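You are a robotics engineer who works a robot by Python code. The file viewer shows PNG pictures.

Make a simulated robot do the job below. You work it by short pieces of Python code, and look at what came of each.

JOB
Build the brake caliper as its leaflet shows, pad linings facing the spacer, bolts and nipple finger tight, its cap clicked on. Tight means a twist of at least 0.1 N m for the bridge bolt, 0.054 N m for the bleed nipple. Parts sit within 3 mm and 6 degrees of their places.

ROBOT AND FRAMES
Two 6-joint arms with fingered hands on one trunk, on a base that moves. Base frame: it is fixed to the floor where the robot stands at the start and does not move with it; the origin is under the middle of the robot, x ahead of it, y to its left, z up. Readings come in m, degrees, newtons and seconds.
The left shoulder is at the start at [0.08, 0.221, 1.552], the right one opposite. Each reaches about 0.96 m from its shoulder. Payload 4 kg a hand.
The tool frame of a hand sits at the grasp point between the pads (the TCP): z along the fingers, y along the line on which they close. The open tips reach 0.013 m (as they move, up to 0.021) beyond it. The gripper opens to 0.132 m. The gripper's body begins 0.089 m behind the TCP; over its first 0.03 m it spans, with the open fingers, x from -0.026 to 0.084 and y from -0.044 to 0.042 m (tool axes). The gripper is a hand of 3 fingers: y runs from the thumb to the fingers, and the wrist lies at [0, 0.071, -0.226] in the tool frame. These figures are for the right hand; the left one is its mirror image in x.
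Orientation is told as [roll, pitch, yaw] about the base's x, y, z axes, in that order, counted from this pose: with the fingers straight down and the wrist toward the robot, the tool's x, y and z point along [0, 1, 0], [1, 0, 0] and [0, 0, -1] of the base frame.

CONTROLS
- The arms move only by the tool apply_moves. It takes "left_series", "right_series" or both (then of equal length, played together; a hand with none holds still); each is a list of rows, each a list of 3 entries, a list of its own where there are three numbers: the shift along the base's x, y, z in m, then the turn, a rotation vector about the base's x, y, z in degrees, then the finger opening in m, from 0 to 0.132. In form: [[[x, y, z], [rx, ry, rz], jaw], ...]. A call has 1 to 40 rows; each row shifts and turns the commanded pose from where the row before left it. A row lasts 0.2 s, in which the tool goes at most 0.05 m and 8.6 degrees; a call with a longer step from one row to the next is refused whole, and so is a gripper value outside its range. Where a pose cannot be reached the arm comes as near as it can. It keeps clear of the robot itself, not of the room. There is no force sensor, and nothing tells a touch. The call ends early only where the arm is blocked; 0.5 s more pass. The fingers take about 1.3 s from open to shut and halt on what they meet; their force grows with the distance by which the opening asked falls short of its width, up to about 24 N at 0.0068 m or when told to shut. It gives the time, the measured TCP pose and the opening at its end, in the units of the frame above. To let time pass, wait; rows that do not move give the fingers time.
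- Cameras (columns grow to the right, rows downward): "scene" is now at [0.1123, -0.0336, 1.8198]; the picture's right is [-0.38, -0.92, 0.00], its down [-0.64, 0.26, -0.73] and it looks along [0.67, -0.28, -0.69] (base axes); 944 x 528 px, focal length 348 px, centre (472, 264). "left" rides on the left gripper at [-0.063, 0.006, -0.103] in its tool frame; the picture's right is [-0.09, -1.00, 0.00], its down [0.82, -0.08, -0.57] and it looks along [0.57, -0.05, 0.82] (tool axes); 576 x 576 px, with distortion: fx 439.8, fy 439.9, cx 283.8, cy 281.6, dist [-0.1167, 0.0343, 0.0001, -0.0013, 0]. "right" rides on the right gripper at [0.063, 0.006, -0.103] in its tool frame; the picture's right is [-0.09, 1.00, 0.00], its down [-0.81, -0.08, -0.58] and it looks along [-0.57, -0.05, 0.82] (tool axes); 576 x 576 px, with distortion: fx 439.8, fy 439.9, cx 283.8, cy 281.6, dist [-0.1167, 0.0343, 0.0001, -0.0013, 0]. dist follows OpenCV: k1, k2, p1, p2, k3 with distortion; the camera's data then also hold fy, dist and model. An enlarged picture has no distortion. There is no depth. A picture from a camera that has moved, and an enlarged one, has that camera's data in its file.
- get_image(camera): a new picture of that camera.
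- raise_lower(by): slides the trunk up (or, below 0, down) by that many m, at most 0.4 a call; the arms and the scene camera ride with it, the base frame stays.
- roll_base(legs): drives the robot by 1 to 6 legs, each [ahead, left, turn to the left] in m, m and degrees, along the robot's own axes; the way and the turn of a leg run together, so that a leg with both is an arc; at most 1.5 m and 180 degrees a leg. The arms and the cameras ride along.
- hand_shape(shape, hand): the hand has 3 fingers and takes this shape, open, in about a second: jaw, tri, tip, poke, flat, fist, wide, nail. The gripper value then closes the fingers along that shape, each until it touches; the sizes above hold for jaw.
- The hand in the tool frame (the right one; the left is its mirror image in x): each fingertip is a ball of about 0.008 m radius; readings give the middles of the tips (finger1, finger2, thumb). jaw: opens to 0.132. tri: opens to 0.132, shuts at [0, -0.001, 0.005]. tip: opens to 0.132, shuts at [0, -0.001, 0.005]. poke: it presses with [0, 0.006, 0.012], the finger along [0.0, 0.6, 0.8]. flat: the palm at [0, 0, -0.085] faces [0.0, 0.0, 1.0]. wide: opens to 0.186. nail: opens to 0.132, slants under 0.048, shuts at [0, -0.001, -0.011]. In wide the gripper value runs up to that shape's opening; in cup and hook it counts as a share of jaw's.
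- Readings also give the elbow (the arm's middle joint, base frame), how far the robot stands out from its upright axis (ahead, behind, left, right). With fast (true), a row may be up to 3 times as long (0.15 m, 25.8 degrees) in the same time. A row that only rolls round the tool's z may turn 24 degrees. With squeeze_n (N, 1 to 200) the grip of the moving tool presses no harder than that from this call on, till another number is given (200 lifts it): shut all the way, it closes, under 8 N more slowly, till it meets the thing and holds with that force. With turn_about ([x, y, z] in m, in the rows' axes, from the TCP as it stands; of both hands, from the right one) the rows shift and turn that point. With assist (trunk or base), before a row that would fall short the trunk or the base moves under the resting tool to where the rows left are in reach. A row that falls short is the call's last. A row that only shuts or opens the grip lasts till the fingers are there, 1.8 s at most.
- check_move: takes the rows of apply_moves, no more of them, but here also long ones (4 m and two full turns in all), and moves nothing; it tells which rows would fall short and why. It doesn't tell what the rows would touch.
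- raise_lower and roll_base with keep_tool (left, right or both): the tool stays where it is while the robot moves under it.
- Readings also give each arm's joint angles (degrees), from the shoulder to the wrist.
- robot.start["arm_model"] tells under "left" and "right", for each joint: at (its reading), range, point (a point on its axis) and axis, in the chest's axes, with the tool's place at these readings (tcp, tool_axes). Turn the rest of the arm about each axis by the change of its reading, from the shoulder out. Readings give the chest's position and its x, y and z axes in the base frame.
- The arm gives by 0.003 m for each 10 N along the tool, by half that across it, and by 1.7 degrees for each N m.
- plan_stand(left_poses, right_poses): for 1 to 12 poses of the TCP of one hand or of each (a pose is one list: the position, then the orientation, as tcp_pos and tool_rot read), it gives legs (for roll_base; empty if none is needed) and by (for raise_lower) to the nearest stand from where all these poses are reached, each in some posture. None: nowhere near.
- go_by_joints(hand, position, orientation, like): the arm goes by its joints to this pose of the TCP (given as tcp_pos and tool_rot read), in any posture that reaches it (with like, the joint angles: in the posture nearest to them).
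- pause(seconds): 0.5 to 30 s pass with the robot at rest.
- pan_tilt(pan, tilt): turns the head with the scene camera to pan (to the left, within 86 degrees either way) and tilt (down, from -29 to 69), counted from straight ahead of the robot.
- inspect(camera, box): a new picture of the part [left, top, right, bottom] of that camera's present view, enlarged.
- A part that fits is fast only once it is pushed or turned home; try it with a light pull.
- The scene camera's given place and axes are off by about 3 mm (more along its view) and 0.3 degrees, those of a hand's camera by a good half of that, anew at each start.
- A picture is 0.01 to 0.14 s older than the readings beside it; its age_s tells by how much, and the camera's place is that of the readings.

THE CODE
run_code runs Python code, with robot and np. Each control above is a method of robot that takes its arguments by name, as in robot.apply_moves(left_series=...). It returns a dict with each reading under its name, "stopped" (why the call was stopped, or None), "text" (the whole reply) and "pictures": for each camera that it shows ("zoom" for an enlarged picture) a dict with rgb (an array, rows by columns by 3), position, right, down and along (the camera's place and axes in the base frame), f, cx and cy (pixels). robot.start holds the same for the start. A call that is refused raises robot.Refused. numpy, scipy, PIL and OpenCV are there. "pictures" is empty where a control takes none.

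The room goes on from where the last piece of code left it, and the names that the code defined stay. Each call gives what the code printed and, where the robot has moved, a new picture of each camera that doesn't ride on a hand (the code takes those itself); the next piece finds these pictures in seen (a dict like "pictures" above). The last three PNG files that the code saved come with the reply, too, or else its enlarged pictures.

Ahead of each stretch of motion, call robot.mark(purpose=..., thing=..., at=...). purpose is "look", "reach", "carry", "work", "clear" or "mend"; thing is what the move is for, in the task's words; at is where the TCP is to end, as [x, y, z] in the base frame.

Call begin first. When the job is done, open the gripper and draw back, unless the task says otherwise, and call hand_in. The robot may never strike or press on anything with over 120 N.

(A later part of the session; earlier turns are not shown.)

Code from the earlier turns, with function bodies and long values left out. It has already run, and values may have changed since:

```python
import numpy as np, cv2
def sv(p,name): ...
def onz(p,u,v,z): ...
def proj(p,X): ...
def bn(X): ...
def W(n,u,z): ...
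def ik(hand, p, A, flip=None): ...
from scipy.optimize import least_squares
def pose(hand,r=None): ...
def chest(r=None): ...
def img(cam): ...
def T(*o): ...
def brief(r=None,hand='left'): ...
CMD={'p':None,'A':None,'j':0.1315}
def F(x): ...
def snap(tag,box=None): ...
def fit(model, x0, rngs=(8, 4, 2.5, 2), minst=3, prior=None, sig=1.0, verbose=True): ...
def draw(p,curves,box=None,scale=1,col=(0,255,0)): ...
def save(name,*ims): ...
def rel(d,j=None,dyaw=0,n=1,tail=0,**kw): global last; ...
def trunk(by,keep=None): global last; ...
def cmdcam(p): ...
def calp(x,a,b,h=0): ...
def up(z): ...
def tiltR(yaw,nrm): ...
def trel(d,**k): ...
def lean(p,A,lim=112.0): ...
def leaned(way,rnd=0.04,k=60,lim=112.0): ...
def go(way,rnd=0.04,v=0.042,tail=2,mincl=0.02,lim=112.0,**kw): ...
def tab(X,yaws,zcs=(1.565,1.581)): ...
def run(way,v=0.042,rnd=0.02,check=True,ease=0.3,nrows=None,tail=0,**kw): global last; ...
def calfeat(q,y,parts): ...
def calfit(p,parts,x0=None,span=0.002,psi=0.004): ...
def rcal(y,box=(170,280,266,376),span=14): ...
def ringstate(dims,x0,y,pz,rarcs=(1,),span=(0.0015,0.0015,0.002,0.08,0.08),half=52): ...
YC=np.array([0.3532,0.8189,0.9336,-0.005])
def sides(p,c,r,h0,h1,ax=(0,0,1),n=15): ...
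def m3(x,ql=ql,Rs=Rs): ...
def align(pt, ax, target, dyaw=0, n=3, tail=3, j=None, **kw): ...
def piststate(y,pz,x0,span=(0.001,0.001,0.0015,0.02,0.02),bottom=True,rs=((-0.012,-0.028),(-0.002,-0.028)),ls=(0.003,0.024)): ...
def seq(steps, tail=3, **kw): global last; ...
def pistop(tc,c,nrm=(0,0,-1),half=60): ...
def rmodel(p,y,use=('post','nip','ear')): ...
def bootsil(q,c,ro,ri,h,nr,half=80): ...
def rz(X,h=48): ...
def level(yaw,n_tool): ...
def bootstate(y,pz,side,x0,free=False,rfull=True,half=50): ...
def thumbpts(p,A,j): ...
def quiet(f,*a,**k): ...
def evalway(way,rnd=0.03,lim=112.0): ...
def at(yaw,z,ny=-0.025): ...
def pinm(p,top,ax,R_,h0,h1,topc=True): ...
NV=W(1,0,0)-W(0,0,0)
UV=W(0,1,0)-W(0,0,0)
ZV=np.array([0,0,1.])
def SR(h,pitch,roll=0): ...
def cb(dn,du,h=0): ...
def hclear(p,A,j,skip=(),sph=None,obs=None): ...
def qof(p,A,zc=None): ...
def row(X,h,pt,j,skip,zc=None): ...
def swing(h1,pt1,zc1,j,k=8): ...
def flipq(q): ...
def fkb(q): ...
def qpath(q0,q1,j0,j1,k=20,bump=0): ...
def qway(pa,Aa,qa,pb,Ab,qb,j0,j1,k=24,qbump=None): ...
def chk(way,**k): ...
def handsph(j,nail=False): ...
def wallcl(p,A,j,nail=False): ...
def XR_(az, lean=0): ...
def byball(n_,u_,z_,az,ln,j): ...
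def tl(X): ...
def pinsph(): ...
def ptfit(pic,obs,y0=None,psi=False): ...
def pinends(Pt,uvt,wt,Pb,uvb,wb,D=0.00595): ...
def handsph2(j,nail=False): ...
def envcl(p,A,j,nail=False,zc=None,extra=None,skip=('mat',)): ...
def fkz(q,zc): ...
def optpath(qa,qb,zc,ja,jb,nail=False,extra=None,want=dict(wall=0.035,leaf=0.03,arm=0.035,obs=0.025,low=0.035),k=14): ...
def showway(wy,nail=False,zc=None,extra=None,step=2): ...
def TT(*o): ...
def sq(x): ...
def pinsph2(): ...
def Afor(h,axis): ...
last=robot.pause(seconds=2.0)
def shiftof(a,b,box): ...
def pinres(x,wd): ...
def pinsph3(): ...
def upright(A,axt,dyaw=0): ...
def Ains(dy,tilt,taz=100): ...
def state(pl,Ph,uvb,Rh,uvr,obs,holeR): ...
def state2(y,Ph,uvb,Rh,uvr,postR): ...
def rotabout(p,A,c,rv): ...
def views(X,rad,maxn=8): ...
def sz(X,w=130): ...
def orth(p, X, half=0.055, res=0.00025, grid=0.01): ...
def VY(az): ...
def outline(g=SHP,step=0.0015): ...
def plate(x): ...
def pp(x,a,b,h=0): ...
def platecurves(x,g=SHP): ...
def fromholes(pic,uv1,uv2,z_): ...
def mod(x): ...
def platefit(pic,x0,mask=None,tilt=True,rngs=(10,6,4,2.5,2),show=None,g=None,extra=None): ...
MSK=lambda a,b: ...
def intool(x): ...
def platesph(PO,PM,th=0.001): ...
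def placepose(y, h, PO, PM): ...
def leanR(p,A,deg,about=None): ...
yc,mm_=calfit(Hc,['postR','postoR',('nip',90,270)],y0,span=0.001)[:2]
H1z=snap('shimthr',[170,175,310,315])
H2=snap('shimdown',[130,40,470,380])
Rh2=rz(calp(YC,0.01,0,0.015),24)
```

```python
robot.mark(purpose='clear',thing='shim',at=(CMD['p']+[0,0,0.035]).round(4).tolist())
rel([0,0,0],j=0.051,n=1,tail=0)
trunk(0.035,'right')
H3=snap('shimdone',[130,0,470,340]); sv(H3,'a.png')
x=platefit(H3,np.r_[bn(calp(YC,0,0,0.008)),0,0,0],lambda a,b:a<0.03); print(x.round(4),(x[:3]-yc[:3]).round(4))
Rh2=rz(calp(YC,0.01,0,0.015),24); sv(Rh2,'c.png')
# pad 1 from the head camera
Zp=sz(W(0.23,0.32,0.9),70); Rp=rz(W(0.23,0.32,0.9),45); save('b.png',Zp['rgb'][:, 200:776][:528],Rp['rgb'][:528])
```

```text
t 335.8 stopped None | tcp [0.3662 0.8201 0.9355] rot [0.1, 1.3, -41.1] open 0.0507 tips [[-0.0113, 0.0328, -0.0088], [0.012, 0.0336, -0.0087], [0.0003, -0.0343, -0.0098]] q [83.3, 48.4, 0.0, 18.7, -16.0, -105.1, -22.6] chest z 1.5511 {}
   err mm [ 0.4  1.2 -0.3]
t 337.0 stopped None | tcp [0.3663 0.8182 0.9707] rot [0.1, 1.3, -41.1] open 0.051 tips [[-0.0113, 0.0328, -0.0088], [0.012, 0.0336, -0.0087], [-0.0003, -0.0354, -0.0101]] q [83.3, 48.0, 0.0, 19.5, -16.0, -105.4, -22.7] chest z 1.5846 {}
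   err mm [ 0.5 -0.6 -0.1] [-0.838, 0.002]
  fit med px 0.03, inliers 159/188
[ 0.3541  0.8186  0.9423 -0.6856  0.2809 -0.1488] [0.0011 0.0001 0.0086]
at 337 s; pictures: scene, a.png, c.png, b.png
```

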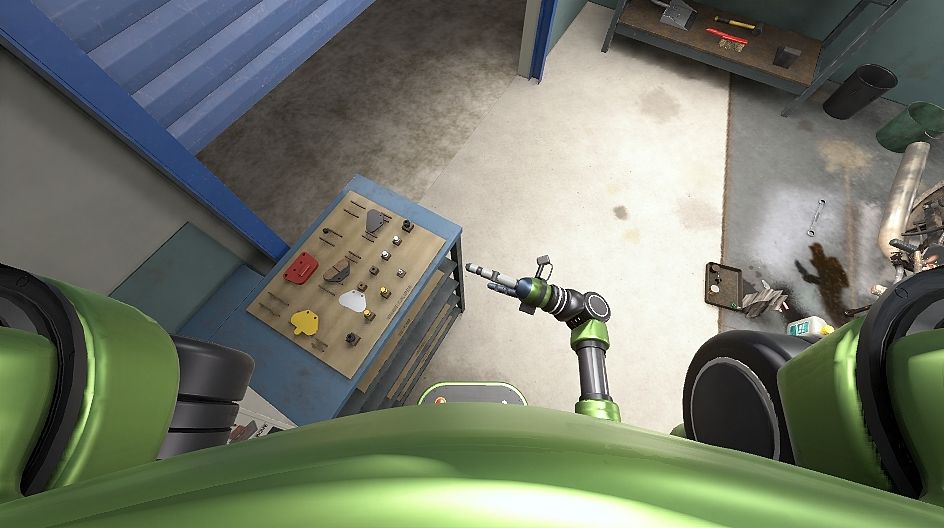

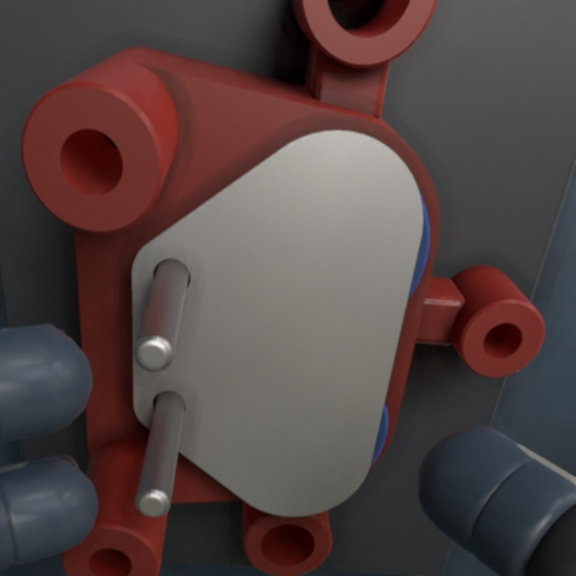

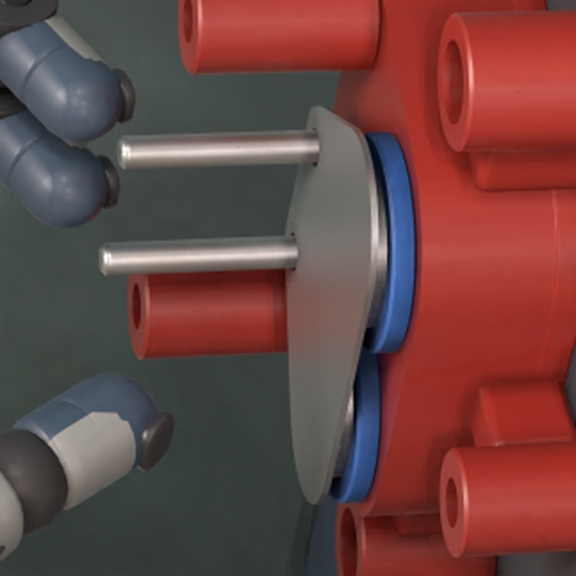

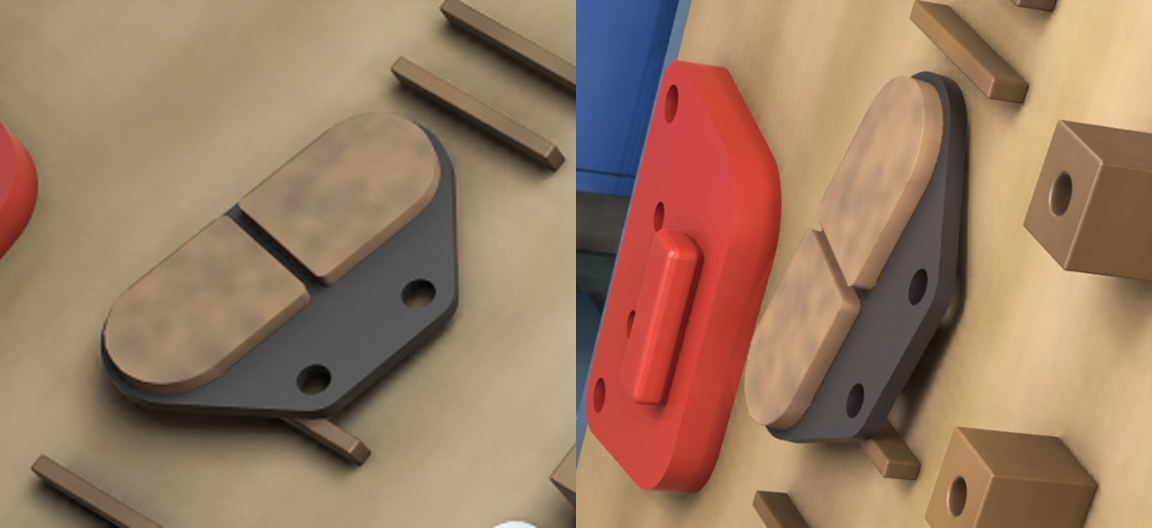

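```python
h1=T((Zp,514,378),(Rp,279,400)); h2=T((Zp,618,293),(Rp,342,286)); l1=T((Zp,511,291),(Rp,282,306)); l2=T((Zp,526,277),(Rp,288,287)); l3=T((Zp,424,213),(Rp,234,231)); l4=T((Zp,439,202),(Rp,245,227)); re=T((Zp,563,455),(Rp,312,465))
for o in(h1,h2,l1,l2,l3,l4,re): print(o)
print(np.linalg.norm(h1[0]-h2[0]))
print(T((Zp,752,152),(Rp,418,88)))
```

```text
(array([0.2058, 0.3342, 0.905 ]), array([2., 2.]))
(array([0.2008, 0.3072, 0.9017]), array([2.1, 2.1]))
(array([0.2188, 0.3192, 0.9045]), array([1.5, 1.5]))
(array([0.218 , 0.315 , 0.9048]), array([1.6, 1.6]))
(array([0.2445, 0.3146, 0.9076]), array([1.5, 1.5]))
(array([0.243 , 0.3119, 0.9069]), array([0.4, 0.4]))
(array([0.1892, 0.3411, 0.9011]), array([3.4, 3.4]))
0.02765664477119381
(array([0.1965, 0.2666, 0.9011]), array([2., 2.]))
at 337 s; pictures: none, as the robot has not moved
```

```python
def leave(ph,Ah,j,j0=None,up=0.04,qbump=None,k=20):
    # from the pins' top, over the right post, to a hover pose over the mat
    p0_,A0_=CMD['p'],CMD['A']; j0=CMD['j'] if j0 is None else j0
    p1_=p0_.copy(); p1_[2]=max(p0_[2],0.983)
    pv,Av=rotabout(np.r_[p0_[:2],0.998]-0.05*UV,A0_,p0_-0.05*UV,-42*ZV)
    pm,Am=rotabout(p1_+[0,0,0.003]-0.008*UV,A0_,p0_,-14*ZV)
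    pe=ph+[0,0,up]
    return [(p1_,A0_,j0),(pm,Am,j0),(pv,Av,j0)]+qway(pv,Av,qof(pv,Av),pe,Ah,qof(pe,Ah),j0,j,k=k,qbump=qbump)+[(ph,Ah,j)]
Ah=tiltR(166-40.5,ZV) if False else VY(166); ph=W(0.224,0.317,0.935)
wy=leave(ph,Ah,0.058,up=0.03)
E=[envcl(p,A,j,True) for p,A,j in wy]; print({k:round(float(min(e[k] for e in E)),3) for k in E[0]})
robot.mark(purpose='reach',thing='pad',at=W(0.224,0.317,0.888).round(4).tolist())
run(wy,rnd=0.008,tail=2)
D1=snap('pad1h'); sv(D1,'a.png')
D1z=snap('pad1hz',[160,40,450,330]); sv(D1z,'b.png')
```

```text
{'wall': 0.024, 'leaf': 0.054, 'arm': 0.05, 'obs': 0.013, 'low': 0.048}
t 345.6 stopped None | tcp [0.2254 0.3154 0.9342] rot [0.2, -0.3, 125.7] open 0.0565 tips [[-0.0115, 0.037, -0.005], [0.0112, 0.0367, -0.0047], [-0.0007, -0.0382, -0.0057]] q [18.3, -1.7, 0.0, 90.1, -21.6, -54.0, -144.7] chest z 1.5841 {}
   err mm (n,u,z) [ 1.4 -1.6 -0.8] rows 39
at 346 s; pictures: scene, a.png, b.png
```

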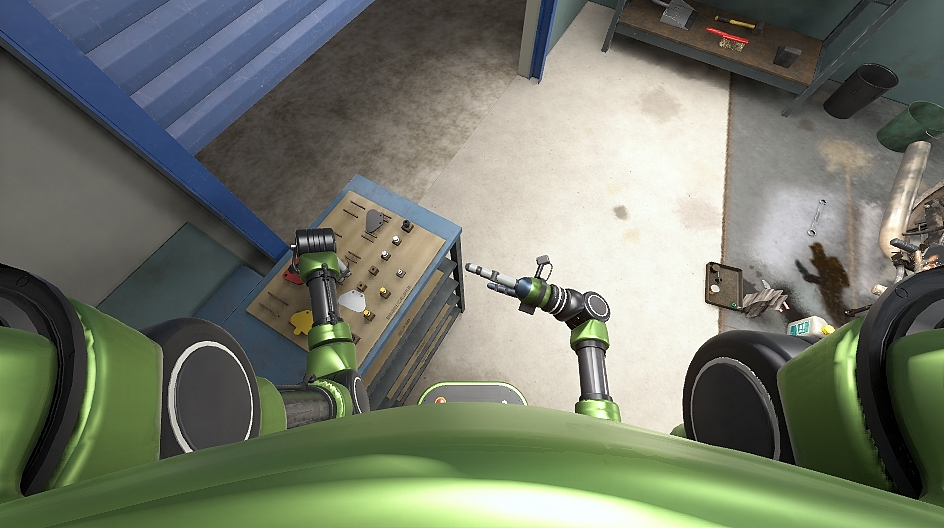

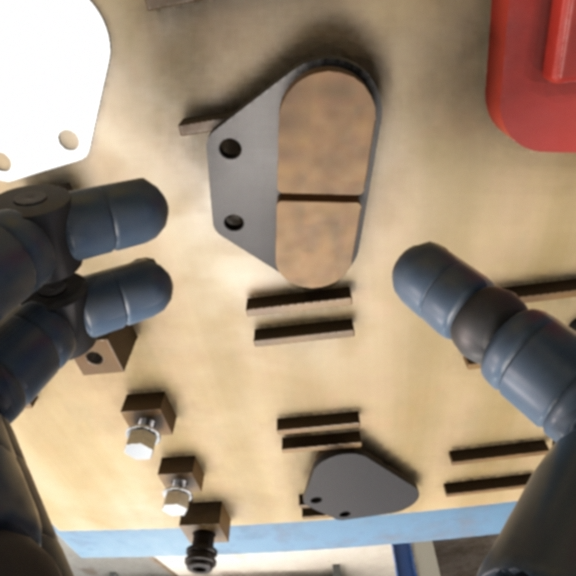

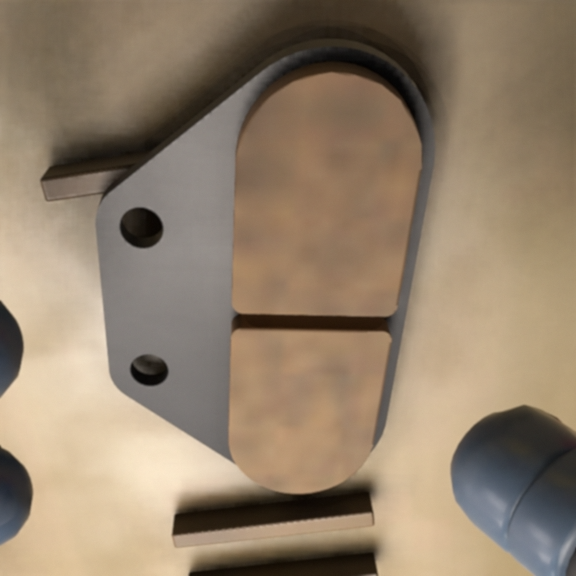

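```python
pc=cmdcam(D1z)
def stadium(x,R_,h_,lb=0.0248):
    o,M=plate(x); P=[(R_*np.cos(a),lb+R_*np.sin(a)) for a in np.linspace(0,np.pi,24)]+[(-R_,b) for b in np.linspace(lb,-lb,24)[1:-1]]+[(R_*np.cos(a),-lb+R_*np.sin(a)) for a in np.linspace(np.pi,2*np.pi,24)]+[(R_,b) for b in np.linspace(-lb,lb,24)[1:-1]]
    return o+np.array(P)@M[:,:2].T+h_*M[:,2]
def r0(x): return np.concatenate([np.ravel(proj(pc,pp(x,a,b)))-uv for (a,b),uv in(((0.0289,-0.0139),(141,227)),((0.0289,0.0139),(149,369)),((-0.0169,0),(412,298)),((0,-0.0417),(340,50)))]+[[x[5]*2]])
s=least_squares(r0,[0.232,0.313,0.902,166,0,0],x_scale=[1e-3]*3+[1]*3); print(s.x.round(4),s.fun.round(1))
P=outline(); keep=np.array([(a>0.012 and b>0) or a>0.033 or (a<-0.0165 and abs(b)<0.022) or (a>0.014 and b<0) for a,b in P])
def segs(c,k):
    idx=np.where(k)[0]; return [c[s_] for s_ in np.split(idx,np.where(np.diff(idx)>1)[0]+1) if len(s_)>3]
def mod(x):
    xx=np.r_[x[:3],x[3:6]*1000]; cs=platecurves(xx); st=stadium(xx,x[6],x[7])
    return [(pc,c,0,None) for c in segs(cs[0],keep)+cs[1:]+[st[2:22],st[48:68],st[70:]]]
r_=fit(mod,np.r_[s.x[:3],s.x[3:]/1000,0.0145,0.005],rngs=(10,6,4,2.5,2)); x=r_[0] if isinstance(r_,tuple) else r_; XP1=np.r_[x[:3],x[3:6]*1000]; print(XP1.round(4),x[6:].round(4))
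save('a.png',draw(pc,[m[1] for m in mod(x)]+[platecurves(XP1)[0]]))
for a,b in((0.0364,-0.012),(0.0364,0.012),(-0.0169,0),(0,0.0417),(0,-0.0417)): print((a,b),bn(pp(XP1,a,b)).round(4))
print('rail end',bn(onz(pc,42,182,0.899)),bn(onz(pc,47,200,0.899)))
```

```text
[  0.2357   0.3182   0.902  170.4221 -12.7782  -1.9296] [-0.5  2.7  2.6 -4.3 -0.7  4.5 -0.9 -2.7 -3.9]
  fit med px 0.18, inliers 201/225
[  0.235    0.317    0.9009 169.6411  -6.9502  -1.1183] [0.0139 0.0062]
(0.0364, -0.012) [0.2014 0.3352 0.9031]
(0.0364, 0.012) [0.197  0.3118 0.9002]
(-0.0169, 0) [0.2516 0.314  0.9006]
(0, 0.0417) [0.2275 0.2763 0.8959]
(0, -0.0417) [0.2425 0.3577 0.906 ]
rail end [0.1941 0.3441 0.899 ] [0.1941 0.3412 0.899 ]
at 346 s; pictures: a.png
```

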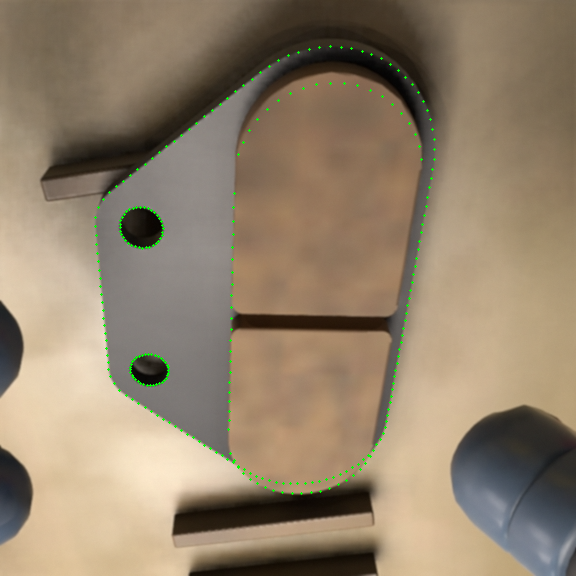

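```python
def gripA(x):
    M=plate(x)[1]; y_=M[:,0]; z_=-M[:,2]; return np.c_[np.cross(y_,z_),y_,z_]
A=gripA(XP1); c=pp(XP1,0.010,0.0025,0)
def at(z_): 
    p=c+0.011*A[:,2]; return p+A[:,2]*(z_-p[2])/A[2,2]
print(bn(at(0.8905)),np.round(qof(at(0.8905),A)))
run([(at(0.915),A,0.060),(at(0.8985),A,0.059),(at(0.893),A,0.054)],rnd=0.002,nrows=9,tail=2)
D2=snap('pad1d',[130,60,470,400]); Rp2=rz(W(0.225,0.32,0.9),45)
save('a.png',D2['rgb'],Rp2['rgb'])
```

```text
[0.2248 0.3176 0.8905] [  14.    3.    0.   77.  -33.  -54. -134.]
t 348.2 stopped None | tcp [0.2261 0.3178 0.8942] rot [-7.1, -1.4, 129.3] open 0.0552 tips [[-0.012, 0.0351, -0.0053], [0.0119, 0.0343, -0.0055], [0.0001, -0.0366, -0.0074]] q [14.7, 2.9, 0.0, 77.8, -32.3, -54.8, -134.7] chest z 1.5841 {}
   err mm (n,u,z) [1.4 0.5 1.2] rows 11
at 348 s; pictures: scene, a.png
```

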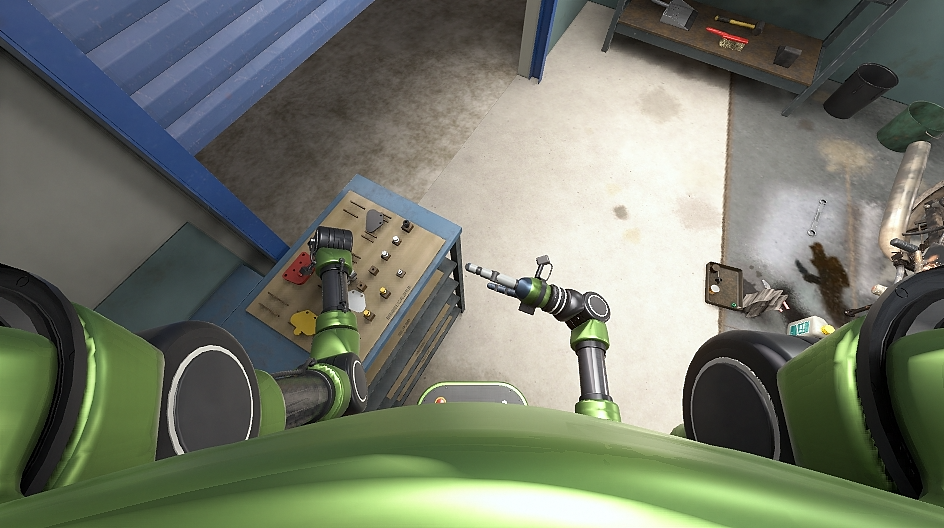

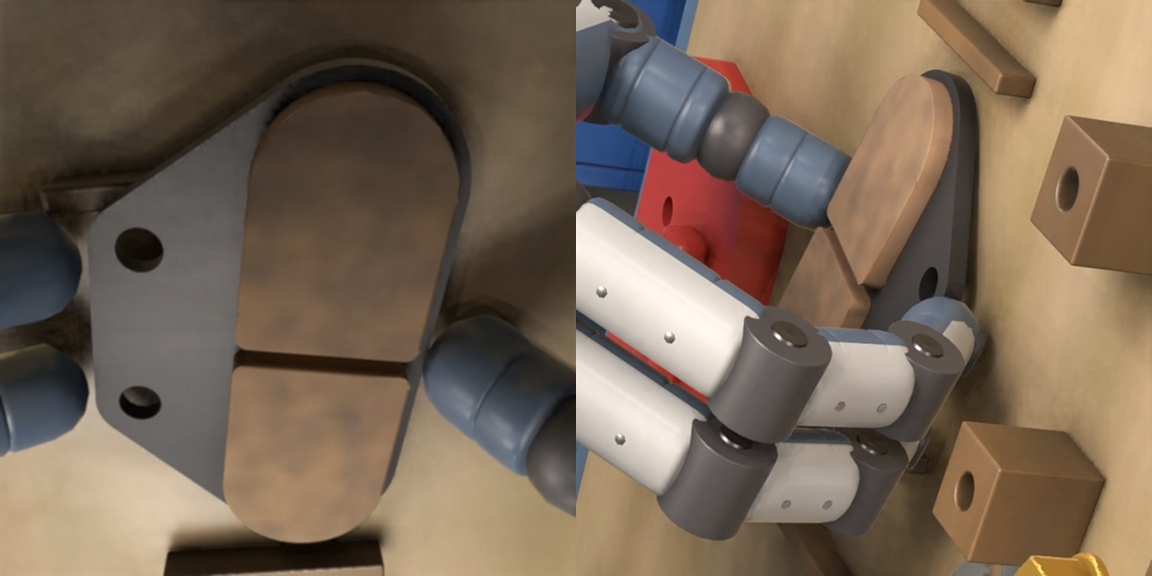

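```python
p=at(0.8895)-0.0005*A[:,1]
run([(p,A,0.054)],nrows=1,tail=0)
rel([0,0,0],j=0.0,n=1,tail=1,squeeze_n=12)
D3=snap('pad1g',[130,60,470,400])
rel([0,0,0.014],n=3,tail=2)
D4=snap('pad1l',[130,60,470,400]); Rp2=rz(W(0.225,0.32,0.905),45)
save('a.png',D3['rgb'],D4['rgb']); sv(Rp2,'b.png')
```

```text
t 348.9 stopped None | tcp [0.2271 0.3177 0.8911] rot [-7.1, -1.2, 129.4] open 0.0533 tips [[-0.0124, 0.0349, -0.0071], [0.0123, 0.035, -0.0077], [-0.0005, -0.0365, -0.0086]] q [14.7, 3.0, 0.0, 77.2, -32.7, -54.3, -134.2] chest z 1.5854 {}
   err mm (n,u,z) [1.9 0.1 1.6] rows 1
t 350.0 stopped None | tcp [0.227  0.3177 0.8908] rot [-7.1, -1.2, 129.2] open 0.0446 tips [[-0.0123, 0.0309, -0.0099], [0.0125, 0.0317, -0.0102], [0.0005, -0.0301, -0.0118]] q [14.8, 3.0, 0.0, 77.2, -32.6, -54.3, -134.4] chest z 1.5854 {}
   err mm [1.8 0.  1.3]
t 351.6 stopped None | tcp [0.2251 0.3176 0.9037] rot [-7.1, -1.2, 129.2] open 0.0183 tips [[-0.0122, 0.0165, -0.0114], [0.0119, 0.018, -0.0106], [-0.0003, -0.0176, -0.0116]] q [14.7, 2.4, 0.0, 80.2, -31.6, -56.4, -135.9] chest z 1.5852 {}
   err mm [-0.1 -0.1  0.2]
at 352 s; pictures: scene, a.png, b.png
```

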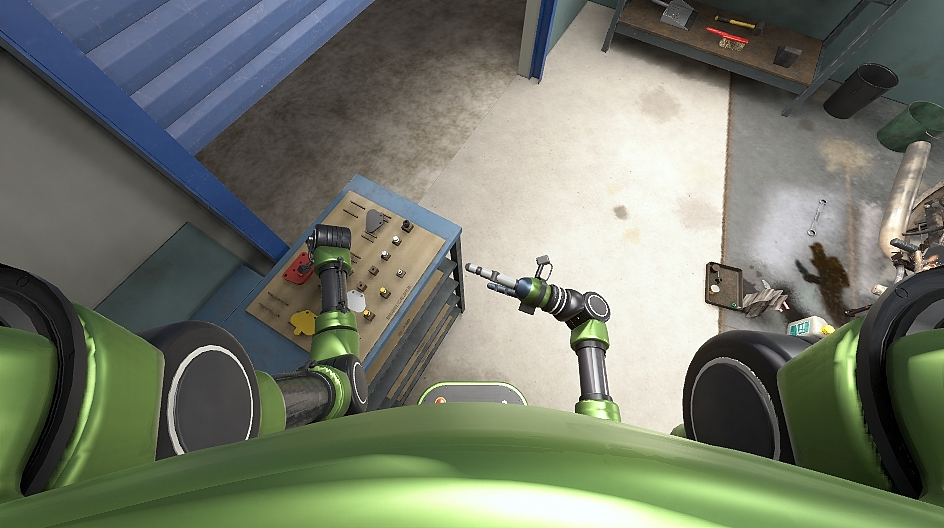

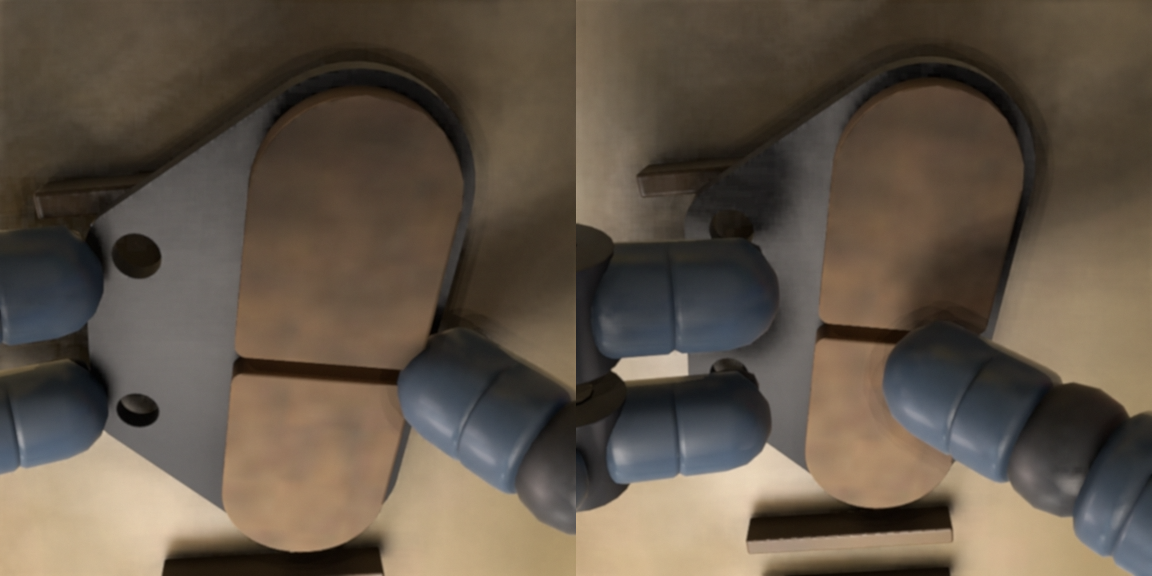

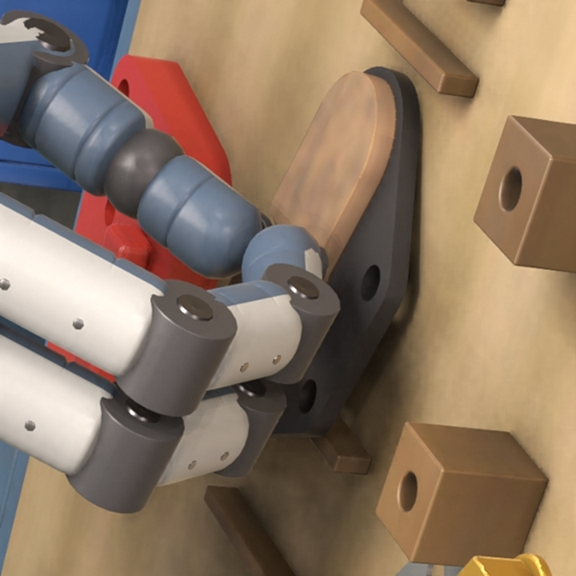

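```python
for dn_,du_ in((0,0),(0,-0.03),(0,-0.05),(-0.015,0),(-0.01,-0.03)):
    sh=dn_*NV+du_*UV; o=[]
    for z_,zc in((0.997,1.585),(0.985,1.585),(0.985,1.572),(0.95,1.54)):
        c,Rc=chest(); c=c.copy()+sh; c[2]=zc; s_=ik('left',Rc.T@(W(0.363,0.817,z_)-c),Rc.T@VY(0))
        o.append('--' if s_ is None else 'q6 %.0f D %.3f'%(s_['q6'],s_['D']))
    print(dn_,du_,o)
print(last['robot x, y, heading'],last['stands out'])
```

```text
0 0 ['q6 116 D 0.700', 'q6 113 D 0.706', 'q6 117 D 0.699', 'q6 116 D 0.701']
0 -0.03 ['q6 112 D 0.710', 'q6 108 D 0.716', 'q6 112 D 0.710', 'q6 112 D 0.711']
0 -0.05 ['q6 107 D 0.718', '--', 'q6 108 D 0.717', 'q6 106 D 0.719']
-0.015 0 ['q6 112 D 0.712', 'q6 108 D 0.718', 'q6 113 D 0.711', 'q6 112 D 0.713']
-0.01 -0.03 ['q6 108 D 0.718', '--', 'q6 108 D 0.718', 'q6 107 D 0.719']
[0.4782, 0.2457, -100.5] [0.539, 0.29, 0.449, 0.301]
at 352 s; pictures: none, as the robot has not moved
```

```python
robot.mark(purpose='mend',thing='pad',at=W(0.225,0.317,0.903).round(4).tolist())
A=CMD['A'].copy(); run([(CMD['p']+[0,0,0.045],A,0.05)],nrows=4,tail=0)
last=robot.hand_shape(shape='jaw',hand='left'); CMD['j']=0.132
last=robot.roll_base(legs=[[0.0346,-0.02,0]],keep_tool='both'); brief(); print(last['stopped'],last['robot x, y, heading'],bn(np.array(last['chest position'])))
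pm_,Am_=pose('left'); print('cmd-meas',(bn(CMD['p'])-bn(pm_))*1000)
D1z=snap('pad1hz2',[160,30,450,320]); sv(D1z,'b.png')
```

```text
t 353.6 stopped None | tcp [0.2268 0.3181 0.9496] rot [-7.1, -1.3, 129.2] open 0.0496 tips [[-0.012, 0.0324, -0.0104], [0.0119, 0.0329, -0.0096], [-0.0004, -0.0334, -0.0113]] q [14.9, 1.2, 0.0, 89.2, -29.2, -63.1, -140.7] chest z 1.5852 {}
   err mm (n,u,z) [1.5 0.5 1.1] rows 4
t 356.2 stopped None | tcp [0.2271 0.3177 0.9497] rot [-7.1, -1.3, 129.2] open 0.1319 tips [[-0.0118, 0.0736, 0.006], [0.0118, 0.0744, 0.0057], [0.0005, -0.0742, 0.0035]] q [19.3, -2.9, 0.0, 93.7, -27.0, -61.3, -145.3] chest z 1.5842 {}
None [0.4516, 0.2175, -100.5] [-0.3474  0.4973  1.5842]
cmd-meas [-1.852  -0.0714 -1.2097]
at 356 s; pictures: scene, b.png
```

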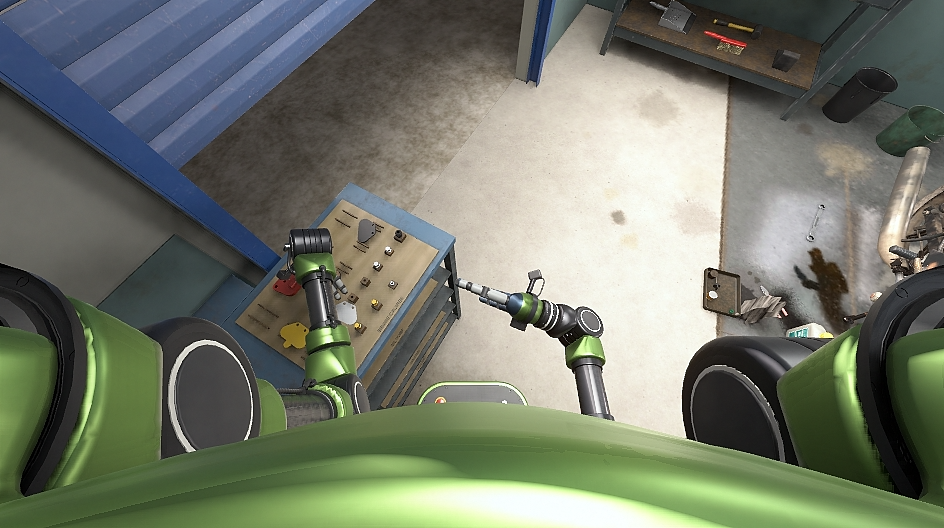

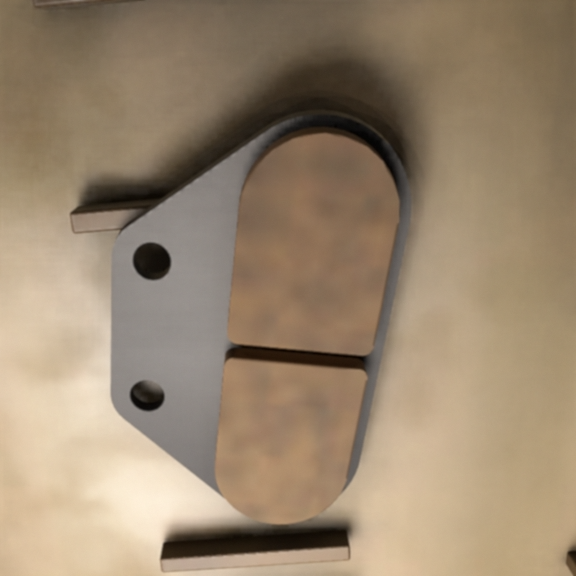

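```python
def padfit(pic,x0,show=None,rngs=(12,8,4,2.5,2),keepf=None,lin=True):
    pc=cmdcam(pic); P=outline()
    keep=np.array([(keepf or (lambda a,b:a>0.014 or (a<-0.0165 and abs(b)<0.022)))(a,b) for a,b in P])
    def mod(x):
        xx=np.r_[x[:3],x[3:6]*1000]; cs=platecurves(xx); st=stadium(xx,0.0139,0.005)
        return [(pc,c,0,None) for c in segs(cs[0],keep)+cs[1:]+([st[70:]] if lin else [])]
    r_=fit(mod,np.r_[x0[:3],np.array(x0[3:])/1000],rngs=rngs); x=r_[0] if isinstance(r_,tuple) else r_; X=np.r_[x[:3],x[3:6]*1000]
    if show: save(show,draw(pc,[m[1] for m in mod(x)]+[platecurves(X)[0]]))
    return X
XP1=padfit(D1z,XP1,show='b.png'); print(XP1.round(4))
xg=XP1.copy(); xg[4]=-5.0; xg[5]=-1.0
A=gripA(xg); c=pp(XP1,0.010,0.002,0)
def at(z_): 
    p=c-0.003*A[:,2]; return p+A[:,2]*(z_-p[2])/A[2,2]
run([(at(0.935),A,0.075),(at(0.915),A,0.060),(at(0.9055),A,0.059)],rnd=0.003,nrows=9,tail=2)
D2=snap('pad1d',[130,50,470,390]); Rp2=rz(W(0.225,0.32,0.9),45)
save('a.png',D2['rgb'],Rp2['rgb'])
```

```text
fit med px 0.24, inliers 182/183
[  0.2345   0.3152   0.8999 169.3003  -6.7705  -0.4973]
t 358.4 stopped None | tcp [0.2258 0.3152 0.9071] rot [-5.1, -1.1, 128.7] open 0.0586 tips [[-0.0131, 0.0373, 0.0048], [0.0119, 0.0371, 0.0051], [0.0001, -0.0385, 0.0043]] q [20.0, -2.4, 0.0, 86.1, -27.1, -53.4, -142.1] chest z 1.5842 {}
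   err mm (n,u,z) [1.6 0.6 1.6] rows 11
at 358 s; pictures: scene, b.png, a.png
```

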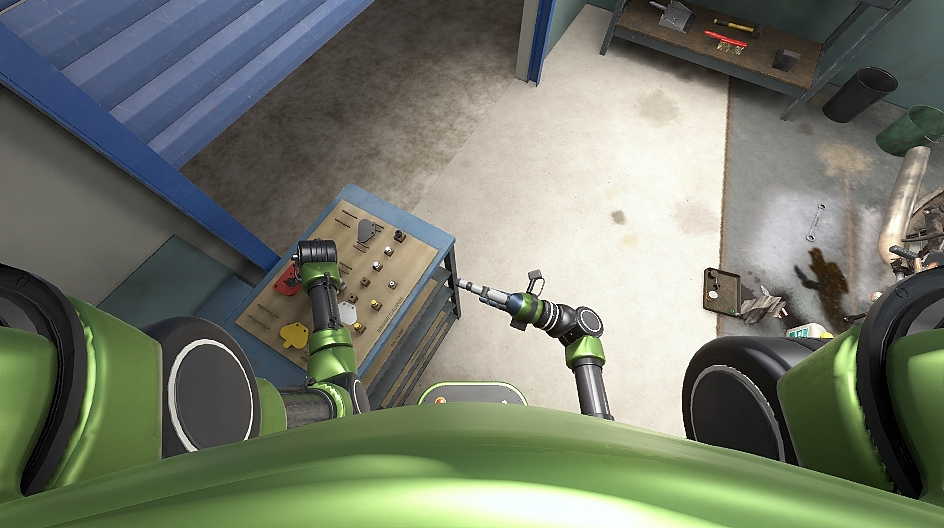

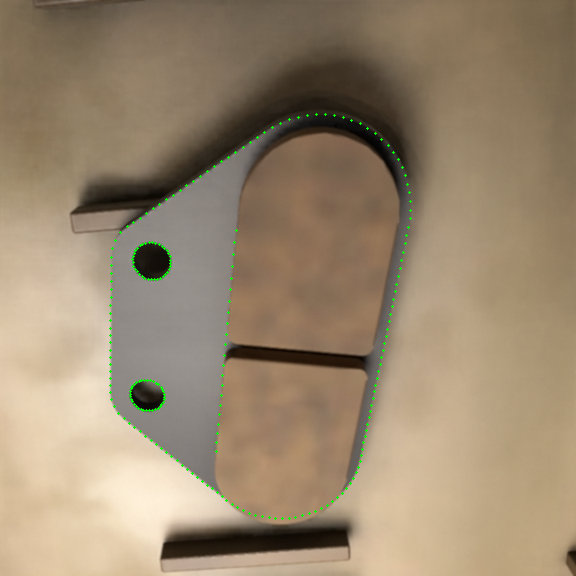

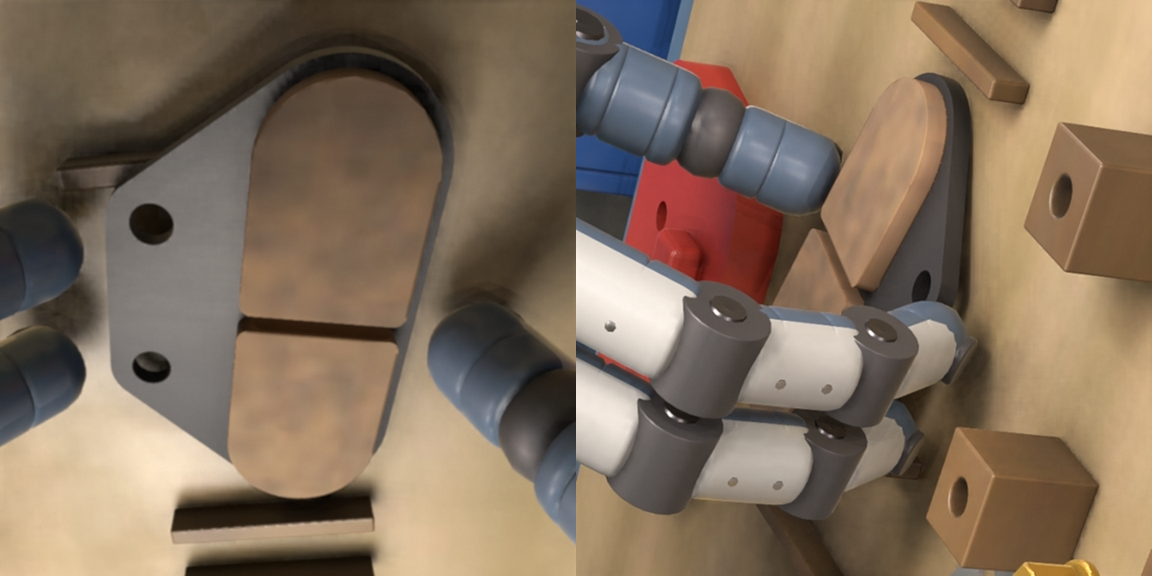

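```python
import inspect as _i
p=snap('pad1 pre'); sv(p,'a.png')
r=rz(W(*XP1[:3]),60); sv(r,'b.png')
s=img('scene'); sv(s,'c.png')
print(bn(pose('left')[0]), last['left_opening'] if 'left_opening' in last else [k for k in last])
```

```text
[0.2258 0.3152 0.9071] 0.0586
at 358 s; pictures: a.png, b.png, c.png
```

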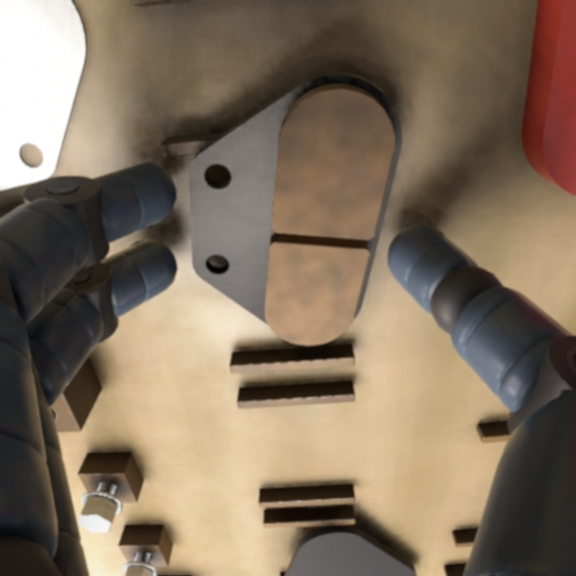

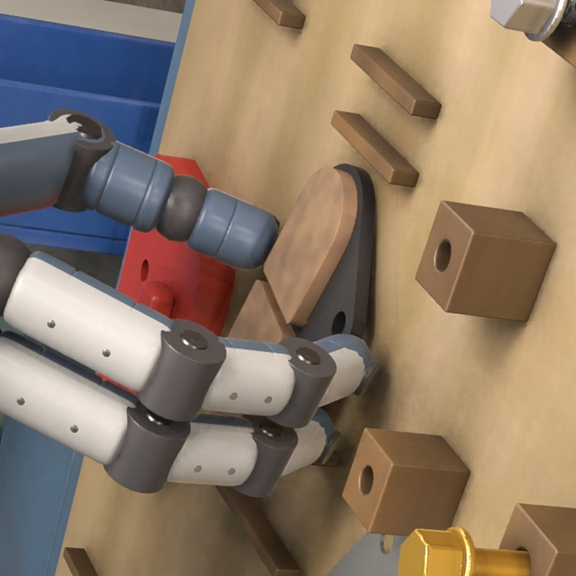

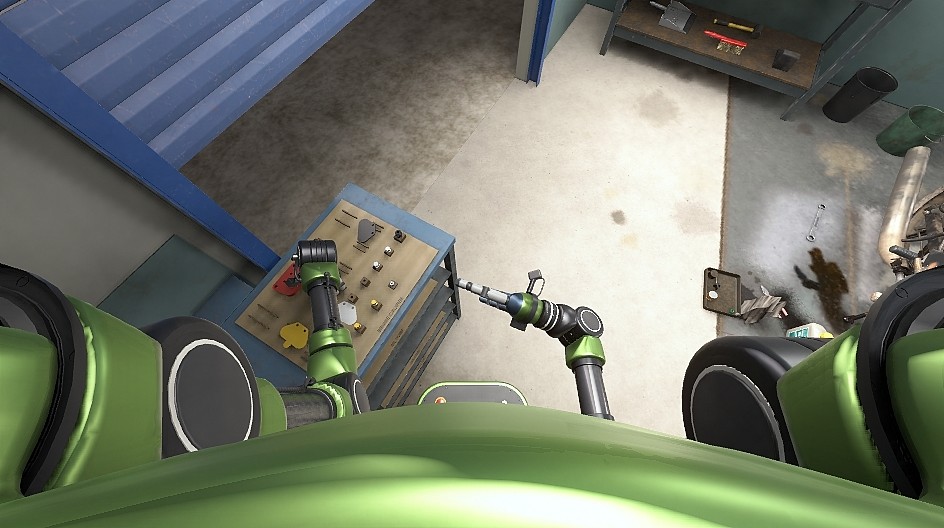

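```python
robot.mark(purpose='mend',thing='first brake pad',at=F(CMD['p']))
rel([0.0005,0,-0.0007],j=0.059)
rel([0,0,0],j=0.0,tail=1,squeeze_n=12)
p=snap('pad1 closed'); sv(p,'a.png')
r=rz(W(*XP1[:3]),60); sv(r,'b.png')
print(last['left_opening'])
```

```text
t 358.9 stopped None | tcp [0.2262 0.3148 0.905 ] rot [-5.1, -1.1, 128.7] open 0.0586 tips [[-0.0131, 0.0373, 0.0048], [0.0119, 0.0371, 0.0051], [0.0001, -0.0385, 0.0043]] q [20.0, -2.4, 0.0, 86.0, -27.2, -53.3, -142.1] chest z 1.5842 {}
   err mm [1.4 0.2 0.2]
t 360.3 stopped None | tcp [0.2253 0.3142 0.9071] rot [-5.1, -1.3, 128.8] open 0.0458 tips [[-0.011, 0.0318, 0.005], [0.0121, 0.0287, 0.0046], [-0.0001, -0.0315, 0.0036]] q [20.1, -2.4, 0.0, 86.1, -27.1, -53.4, -142.1] chest z 1.5842 {}
   err mm [ 0.5 -0.4  2.3]
0.0458
at 360 s; pictures: scene, a.png, b.png
```

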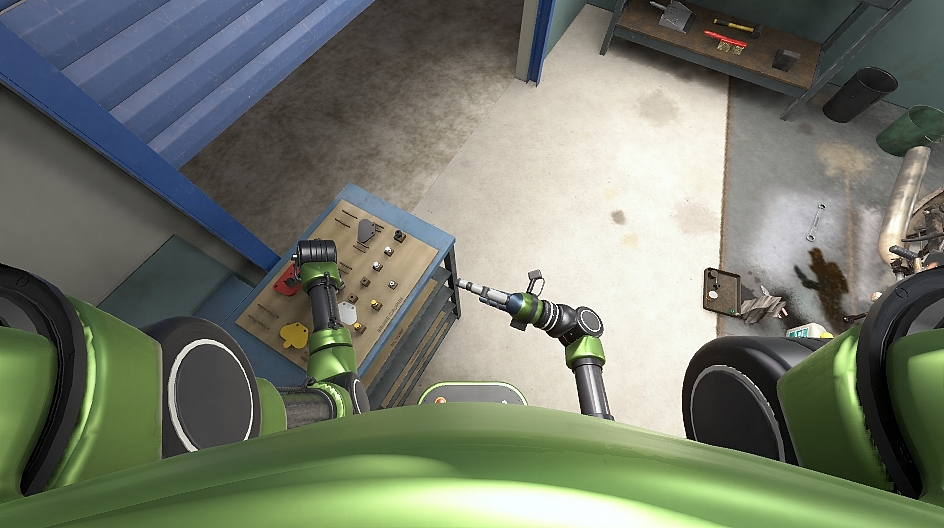

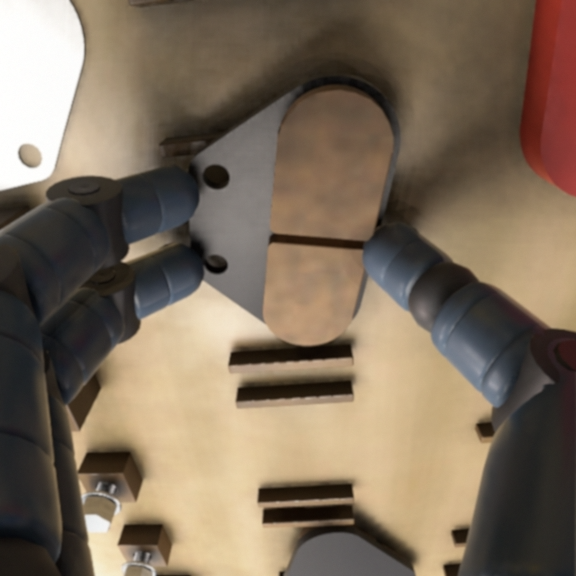

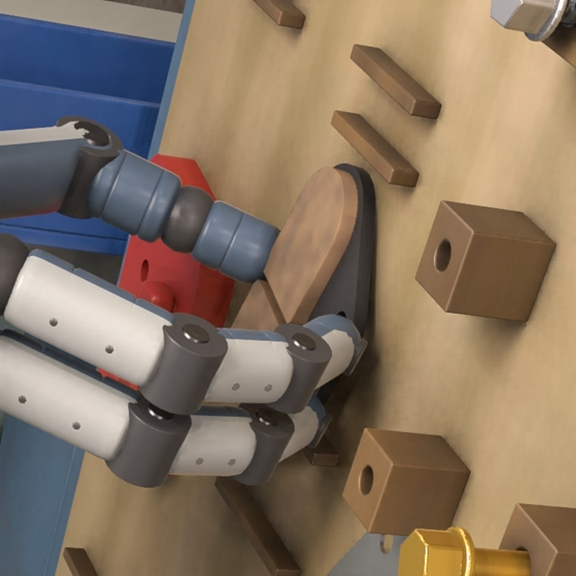

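```python
r=rz(pp(XP1,0.034,0.0,-0.002),26); sv(r,'b.png')
p=snap('pad1 closed z',[140,150,280,290]); sv(p,'a.png')
p=snap('pad1 closed z2',[320,180,460,320]); sv(p,'c.png')
```

```text
at 360 s; pictures: b.png, a.png, c.png
```

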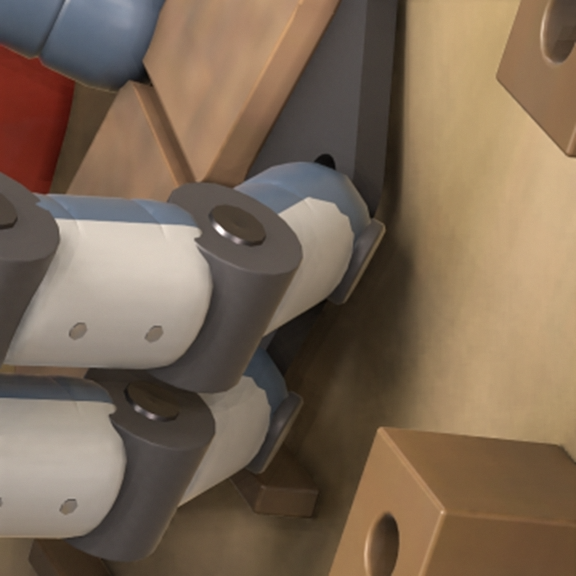

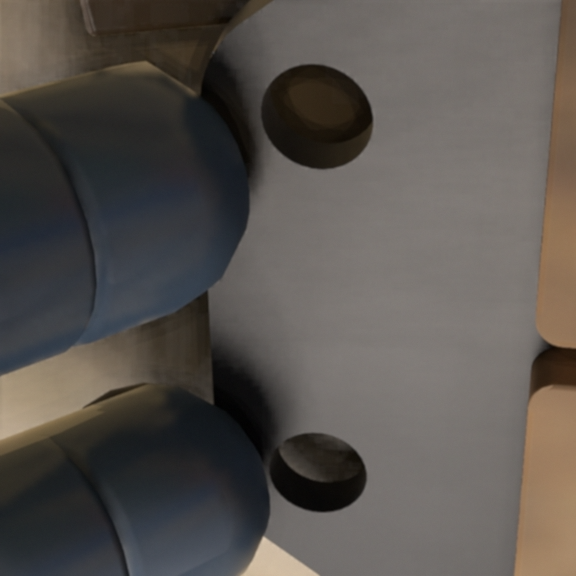

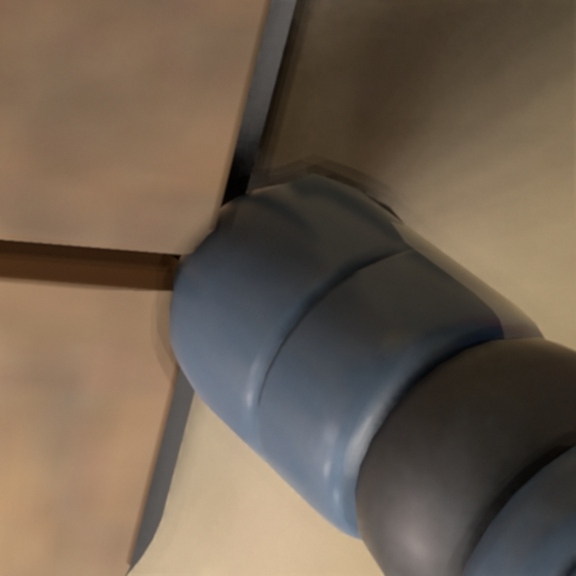

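```python
robot.mark(purpose='carry',thing='first brake pad',at=F(calp(YC,0.01,0,0.02)))
seq([(0,0,0.004),(0,0,0.005),(0,0,0.005)],tail=1)
p=snap('pad1 lifted'); sv(p,'a.png')
r=rz(W(*XP1[:3]),60); sv(r,'b.png')
print(last['left_opening'])
```

```text
t 361.7 stopped None | tcp [0.2257 0.314  0.9198] rot [-5.1, -1.3, 128.8] open 0.0242 tips [[-0.012, 0.0191, 0.0052], [0.0116, 0.0202, 0.0044], [-0.0001, -0.0208, 0.004]] q [20.0, -2.8, 0.0, 88.7, -26.4, -55.4, -143.4] chest z 1.5842 {}
   err mm [ 0.9 -0.6  1. ] cmd z 0.9188
0.0242
at 362 s; pictures: scene, a.png, b.png
```

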